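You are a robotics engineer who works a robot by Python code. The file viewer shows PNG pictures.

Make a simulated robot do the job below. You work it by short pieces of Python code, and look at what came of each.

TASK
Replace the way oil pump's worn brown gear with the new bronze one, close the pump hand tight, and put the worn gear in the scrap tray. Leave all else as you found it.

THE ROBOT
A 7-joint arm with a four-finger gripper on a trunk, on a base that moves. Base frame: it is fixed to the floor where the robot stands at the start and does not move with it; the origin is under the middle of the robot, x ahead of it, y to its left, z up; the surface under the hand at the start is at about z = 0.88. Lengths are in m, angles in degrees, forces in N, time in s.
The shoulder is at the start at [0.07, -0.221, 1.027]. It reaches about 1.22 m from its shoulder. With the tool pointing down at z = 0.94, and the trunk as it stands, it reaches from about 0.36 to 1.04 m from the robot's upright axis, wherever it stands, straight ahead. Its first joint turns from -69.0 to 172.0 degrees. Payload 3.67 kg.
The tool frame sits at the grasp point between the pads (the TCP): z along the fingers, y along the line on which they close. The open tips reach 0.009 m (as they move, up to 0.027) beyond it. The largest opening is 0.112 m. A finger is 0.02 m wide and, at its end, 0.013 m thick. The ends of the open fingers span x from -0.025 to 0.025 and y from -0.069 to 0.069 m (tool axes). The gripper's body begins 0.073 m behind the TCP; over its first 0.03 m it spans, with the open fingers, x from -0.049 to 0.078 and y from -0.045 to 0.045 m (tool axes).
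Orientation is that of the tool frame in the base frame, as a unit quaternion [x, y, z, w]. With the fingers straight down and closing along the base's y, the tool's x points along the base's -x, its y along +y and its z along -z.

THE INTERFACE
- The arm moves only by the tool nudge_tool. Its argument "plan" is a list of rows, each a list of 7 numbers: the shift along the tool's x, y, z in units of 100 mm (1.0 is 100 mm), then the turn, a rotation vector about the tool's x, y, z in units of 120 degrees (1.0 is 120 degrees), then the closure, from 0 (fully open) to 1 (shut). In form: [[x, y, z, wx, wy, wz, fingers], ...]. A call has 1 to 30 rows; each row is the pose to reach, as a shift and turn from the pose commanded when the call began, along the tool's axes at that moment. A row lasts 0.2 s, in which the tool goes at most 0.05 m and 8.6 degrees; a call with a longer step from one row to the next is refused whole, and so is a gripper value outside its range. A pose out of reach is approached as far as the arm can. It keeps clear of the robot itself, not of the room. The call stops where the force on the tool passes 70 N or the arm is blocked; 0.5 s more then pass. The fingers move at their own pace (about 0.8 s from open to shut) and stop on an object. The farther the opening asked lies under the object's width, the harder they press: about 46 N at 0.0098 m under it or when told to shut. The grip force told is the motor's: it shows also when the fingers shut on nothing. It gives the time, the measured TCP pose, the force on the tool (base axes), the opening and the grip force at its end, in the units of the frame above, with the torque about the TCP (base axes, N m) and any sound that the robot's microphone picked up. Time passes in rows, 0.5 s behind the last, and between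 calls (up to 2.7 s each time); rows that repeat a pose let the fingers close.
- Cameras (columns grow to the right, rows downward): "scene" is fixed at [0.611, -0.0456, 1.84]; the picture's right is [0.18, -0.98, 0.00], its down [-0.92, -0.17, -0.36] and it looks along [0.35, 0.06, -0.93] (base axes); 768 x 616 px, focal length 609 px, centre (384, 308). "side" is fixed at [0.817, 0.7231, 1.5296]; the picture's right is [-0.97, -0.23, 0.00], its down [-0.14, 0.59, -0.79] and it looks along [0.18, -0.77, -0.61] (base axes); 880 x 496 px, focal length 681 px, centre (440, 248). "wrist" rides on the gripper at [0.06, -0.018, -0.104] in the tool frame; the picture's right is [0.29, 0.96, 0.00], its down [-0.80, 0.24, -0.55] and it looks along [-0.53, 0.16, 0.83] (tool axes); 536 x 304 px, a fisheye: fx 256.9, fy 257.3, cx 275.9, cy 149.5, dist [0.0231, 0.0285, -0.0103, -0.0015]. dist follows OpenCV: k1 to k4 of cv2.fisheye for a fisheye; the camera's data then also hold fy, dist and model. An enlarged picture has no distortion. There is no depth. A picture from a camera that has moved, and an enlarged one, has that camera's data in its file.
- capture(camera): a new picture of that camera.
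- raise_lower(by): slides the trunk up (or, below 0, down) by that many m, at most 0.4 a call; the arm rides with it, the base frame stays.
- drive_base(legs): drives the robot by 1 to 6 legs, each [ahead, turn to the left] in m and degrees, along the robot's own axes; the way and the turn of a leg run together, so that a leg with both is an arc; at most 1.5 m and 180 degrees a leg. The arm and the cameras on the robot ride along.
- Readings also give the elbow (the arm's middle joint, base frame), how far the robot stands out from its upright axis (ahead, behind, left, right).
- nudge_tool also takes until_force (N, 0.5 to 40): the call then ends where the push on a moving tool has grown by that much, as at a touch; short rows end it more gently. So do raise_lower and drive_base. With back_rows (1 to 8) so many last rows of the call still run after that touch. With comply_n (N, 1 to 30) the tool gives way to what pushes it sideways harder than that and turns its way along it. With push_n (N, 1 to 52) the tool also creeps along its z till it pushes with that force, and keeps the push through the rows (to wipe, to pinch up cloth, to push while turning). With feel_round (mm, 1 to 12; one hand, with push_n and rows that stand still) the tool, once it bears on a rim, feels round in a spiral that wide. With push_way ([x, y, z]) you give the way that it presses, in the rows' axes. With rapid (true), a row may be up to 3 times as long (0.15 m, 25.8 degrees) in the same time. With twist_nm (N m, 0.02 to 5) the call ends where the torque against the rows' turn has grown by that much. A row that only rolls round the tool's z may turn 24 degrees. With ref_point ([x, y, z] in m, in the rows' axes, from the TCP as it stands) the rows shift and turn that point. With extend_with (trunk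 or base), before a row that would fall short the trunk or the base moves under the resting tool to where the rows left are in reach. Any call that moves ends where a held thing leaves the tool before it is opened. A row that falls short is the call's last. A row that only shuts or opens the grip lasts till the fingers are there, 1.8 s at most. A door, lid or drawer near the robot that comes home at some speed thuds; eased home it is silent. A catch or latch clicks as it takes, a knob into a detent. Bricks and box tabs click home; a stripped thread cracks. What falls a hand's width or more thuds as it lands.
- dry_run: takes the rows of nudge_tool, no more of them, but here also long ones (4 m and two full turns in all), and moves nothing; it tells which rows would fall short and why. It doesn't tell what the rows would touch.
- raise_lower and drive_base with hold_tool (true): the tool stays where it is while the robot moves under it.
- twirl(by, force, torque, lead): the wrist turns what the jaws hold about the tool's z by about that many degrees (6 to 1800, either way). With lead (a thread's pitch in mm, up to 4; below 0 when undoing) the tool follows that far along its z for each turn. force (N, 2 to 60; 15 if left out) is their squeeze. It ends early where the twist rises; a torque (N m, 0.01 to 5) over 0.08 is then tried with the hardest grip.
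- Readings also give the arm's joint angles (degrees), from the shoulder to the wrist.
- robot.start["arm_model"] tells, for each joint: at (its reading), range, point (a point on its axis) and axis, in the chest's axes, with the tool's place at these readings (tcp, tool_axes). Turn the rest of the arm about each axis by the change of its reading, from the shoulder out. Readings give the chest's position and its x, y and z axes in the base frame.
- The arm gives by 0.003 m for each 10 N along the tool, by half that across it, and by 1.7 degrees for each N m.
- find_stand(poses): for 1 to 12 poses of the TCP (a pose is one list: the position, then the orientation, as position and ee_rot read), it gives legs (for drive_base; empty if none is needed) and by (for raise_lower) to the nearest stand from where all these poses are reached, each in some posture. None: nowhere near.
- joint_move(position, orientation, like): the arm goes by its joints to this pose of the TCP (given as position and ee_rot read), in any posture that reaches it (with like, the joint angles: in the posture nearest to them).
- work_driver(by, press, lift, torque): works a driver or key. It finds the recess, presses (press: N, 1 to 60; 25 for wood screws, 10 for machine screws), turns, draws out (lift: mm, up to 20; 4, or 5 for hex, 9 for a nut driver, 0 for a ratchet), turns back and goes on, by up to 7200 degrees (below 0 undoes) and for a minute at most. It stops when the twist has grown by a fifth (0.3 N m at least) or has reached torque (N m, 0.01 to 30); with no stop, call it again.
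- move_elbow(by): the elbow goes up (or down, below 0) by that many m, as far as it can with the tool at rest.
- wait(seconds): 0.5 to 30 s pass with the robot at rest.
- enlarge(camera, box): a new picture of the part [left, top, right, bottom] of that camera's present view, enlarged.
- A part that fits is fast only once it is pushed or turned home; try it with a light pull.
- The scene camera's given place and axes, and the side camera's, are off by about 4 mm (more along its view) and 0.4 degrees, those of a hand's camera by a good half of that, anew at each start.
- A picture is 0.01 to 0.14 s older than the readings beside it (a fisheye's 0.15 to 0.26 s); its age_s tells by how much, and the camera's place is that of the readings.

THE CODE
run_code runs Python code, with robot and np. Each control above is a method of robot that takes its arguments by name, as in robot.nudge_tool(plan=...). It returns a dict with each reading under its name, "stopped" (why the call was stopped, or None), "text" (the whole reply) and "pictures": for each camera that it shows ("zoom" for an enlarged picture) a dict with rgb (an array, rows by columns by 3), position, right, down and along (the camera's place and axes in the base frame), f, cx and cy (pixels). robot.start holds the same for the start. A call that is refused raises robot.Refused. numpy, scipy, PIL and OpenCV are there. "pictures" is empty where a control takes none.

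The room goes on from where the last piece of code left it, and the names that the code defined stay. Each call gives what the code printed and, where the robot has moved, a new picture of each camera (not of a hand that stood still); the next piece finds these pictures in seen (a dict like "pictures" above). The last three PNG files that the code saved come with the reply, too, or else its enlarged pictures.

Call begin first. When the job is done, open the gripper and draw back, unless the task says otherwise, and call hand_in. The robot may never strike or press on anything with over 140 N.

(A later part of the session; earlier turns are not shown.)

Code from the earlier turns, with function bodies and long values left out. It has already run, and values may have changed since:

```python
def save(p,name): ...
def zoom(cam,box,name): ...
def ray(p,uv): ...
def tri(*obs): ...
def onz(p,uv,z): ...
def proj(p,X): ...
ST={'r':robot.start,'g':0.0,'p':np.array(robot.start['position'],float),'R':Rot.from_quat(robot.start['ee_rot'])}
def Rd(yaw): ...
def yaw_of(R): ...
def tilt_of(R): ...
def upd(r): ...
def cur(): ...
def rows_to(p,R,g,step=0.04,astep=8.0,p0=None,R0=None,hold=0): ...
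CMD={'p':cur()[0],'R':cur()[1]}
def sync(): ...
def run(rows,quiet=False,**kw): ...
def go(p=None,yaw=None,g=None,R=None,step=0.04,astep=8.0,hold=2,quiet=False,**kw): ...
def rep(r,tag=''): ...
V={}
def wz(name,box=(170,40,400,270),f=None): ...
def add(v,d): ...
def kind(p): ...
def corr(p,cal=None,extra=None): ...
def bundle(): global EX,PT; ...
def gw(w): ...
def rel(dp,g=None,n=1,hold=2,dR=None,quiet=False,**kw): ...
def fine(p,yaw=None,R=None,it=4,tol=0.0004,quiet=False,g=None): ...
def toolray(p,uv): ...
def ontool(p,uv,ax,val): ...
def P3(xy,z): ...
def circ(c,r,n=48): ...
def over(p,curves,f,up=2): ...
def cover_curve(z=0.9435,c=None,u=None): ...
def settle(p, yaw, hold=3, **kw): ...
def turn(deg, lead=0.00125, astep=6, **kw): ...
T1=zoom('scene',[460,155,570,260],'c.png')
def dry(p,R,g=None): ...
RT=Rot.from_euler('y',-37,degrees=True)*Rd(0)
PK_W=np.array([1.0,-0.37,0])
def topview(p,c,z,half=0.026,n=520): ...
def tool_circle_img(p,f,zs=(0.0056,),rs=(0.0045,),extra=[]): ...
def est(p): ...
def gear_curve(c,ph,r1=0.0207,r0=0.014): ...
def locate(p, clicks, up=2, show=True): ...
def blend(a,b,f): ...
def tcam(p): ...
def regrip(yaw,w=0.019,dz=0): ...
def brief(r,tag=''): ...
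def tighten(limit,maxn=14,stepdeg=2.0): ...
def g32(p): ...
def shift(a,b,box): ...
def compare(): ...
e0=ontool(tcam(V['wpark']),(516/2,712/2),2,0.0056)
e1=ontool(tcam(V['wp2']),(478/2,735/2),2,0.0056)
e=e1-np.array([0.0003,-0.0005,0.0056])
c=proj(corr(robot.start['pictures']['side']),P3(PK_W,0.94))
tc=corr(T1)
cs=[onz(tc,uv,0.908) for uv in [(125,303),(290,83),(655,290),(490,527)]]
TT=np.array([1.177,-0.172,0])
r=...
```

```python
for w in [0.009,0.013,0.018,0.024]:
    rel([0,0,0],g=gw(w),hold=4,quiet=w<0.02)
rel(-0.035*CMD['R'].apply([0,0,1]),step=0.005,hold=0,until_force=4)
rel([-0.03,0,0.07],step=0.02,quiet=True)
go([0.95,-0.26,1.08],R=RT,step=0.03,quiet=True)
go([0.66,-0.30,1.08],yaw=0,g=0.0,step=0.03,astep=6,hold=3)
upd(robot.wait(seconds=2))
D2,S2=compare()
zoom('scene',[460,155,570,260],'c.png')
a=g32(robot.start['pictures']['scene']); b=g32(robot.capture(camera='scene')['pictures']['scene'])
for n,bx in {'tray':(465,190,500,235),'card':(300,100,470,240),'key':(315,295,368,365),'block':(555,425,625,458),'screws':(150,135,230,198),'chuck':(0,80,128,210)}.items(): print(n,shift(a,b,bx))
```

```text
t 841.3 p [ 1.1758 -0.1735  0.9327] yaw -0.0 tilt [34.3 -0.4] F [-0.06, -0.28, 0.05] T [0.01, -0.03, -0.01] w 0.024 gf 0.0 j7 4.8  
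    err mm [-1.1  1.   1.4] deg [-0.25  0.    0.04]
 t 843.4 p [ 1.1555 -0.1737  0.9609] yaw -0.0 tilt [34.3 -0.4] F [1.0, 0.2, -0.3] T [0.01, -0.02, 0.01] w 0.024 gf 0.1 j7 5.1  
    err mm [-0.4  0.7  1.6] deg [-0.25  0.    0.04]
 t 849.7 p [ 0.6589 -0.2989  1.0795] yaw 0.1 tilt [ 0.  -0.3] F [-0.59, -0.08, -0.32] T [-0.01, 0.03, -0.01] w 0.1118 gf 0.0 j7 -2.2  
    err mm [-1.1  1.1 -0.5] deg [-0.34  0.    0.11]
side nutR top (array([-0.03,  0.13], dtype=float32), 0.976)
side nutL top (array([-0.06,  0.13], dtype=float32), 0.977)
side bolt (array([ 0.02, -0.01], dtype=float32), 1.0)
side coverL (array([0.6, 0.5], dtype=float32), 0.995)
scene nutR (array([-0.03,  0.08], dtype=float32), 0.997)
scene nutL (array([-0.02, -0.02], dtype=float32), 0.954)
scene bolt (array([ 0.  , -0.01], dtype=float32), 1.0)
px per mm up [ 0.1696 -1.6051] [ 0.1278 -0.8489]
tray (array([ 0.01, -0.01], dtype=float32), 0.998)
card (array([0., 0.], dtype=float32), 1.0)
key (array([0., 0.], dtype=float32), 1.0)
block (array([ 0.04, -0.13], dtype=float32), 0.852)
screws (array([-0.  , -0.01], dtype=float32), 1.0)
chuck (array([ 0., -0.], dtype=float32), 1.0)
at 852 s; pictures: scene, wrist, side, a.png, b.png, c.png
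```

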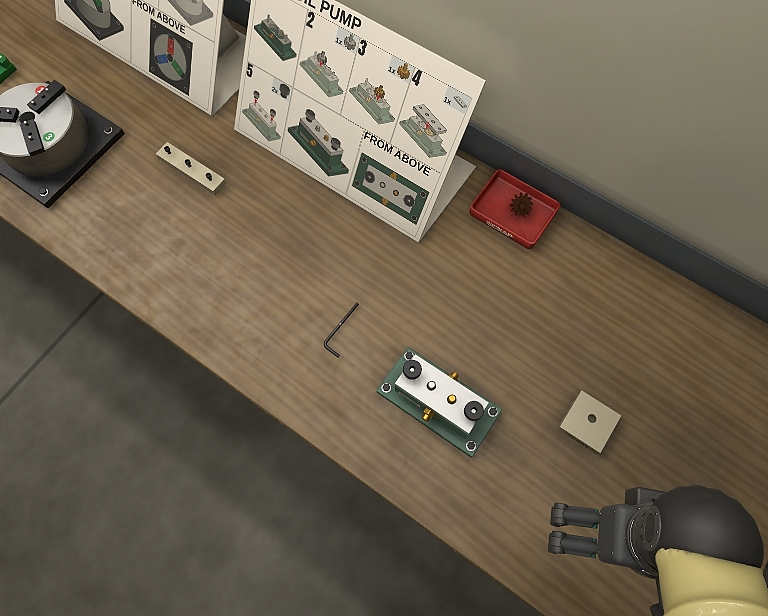

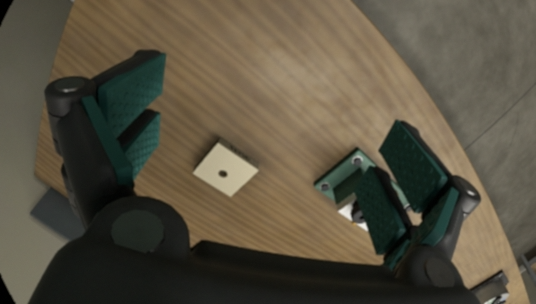

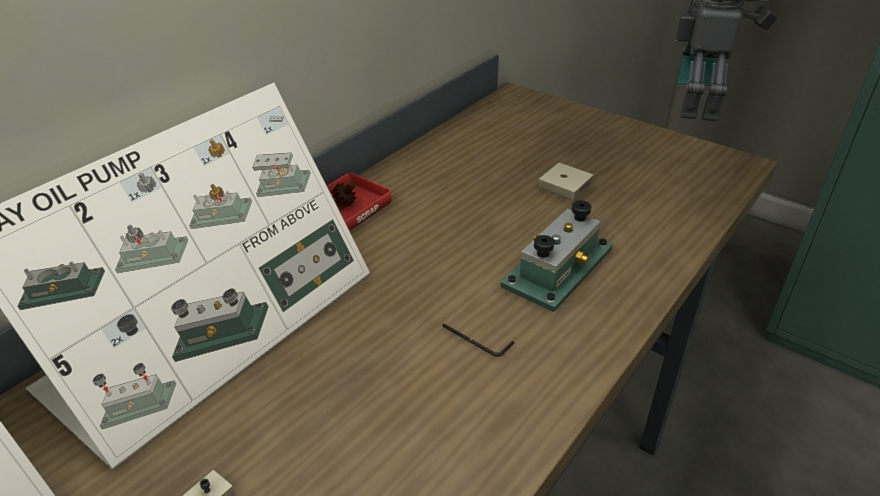

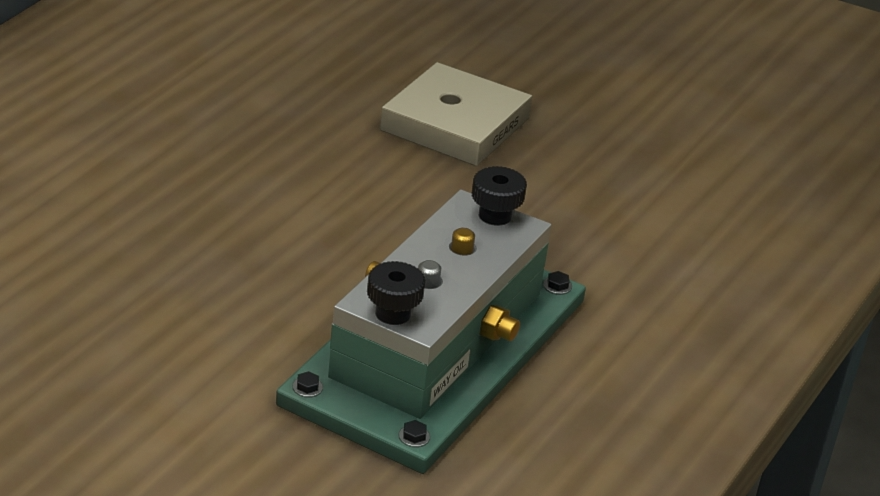

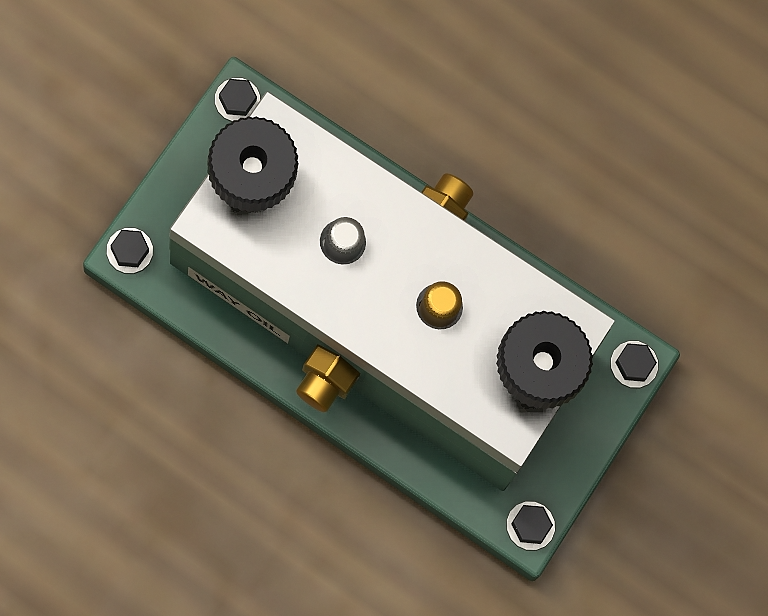

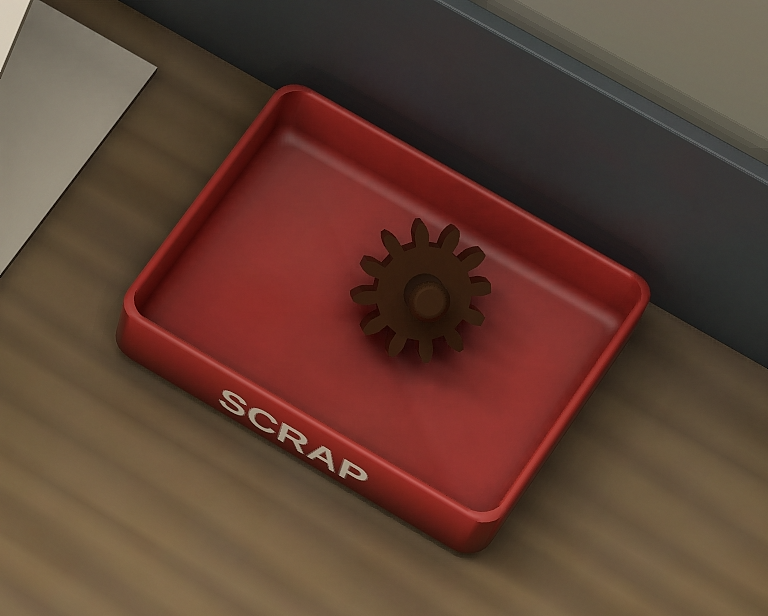

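Request:
hand_in()

```text
Handed in.
```

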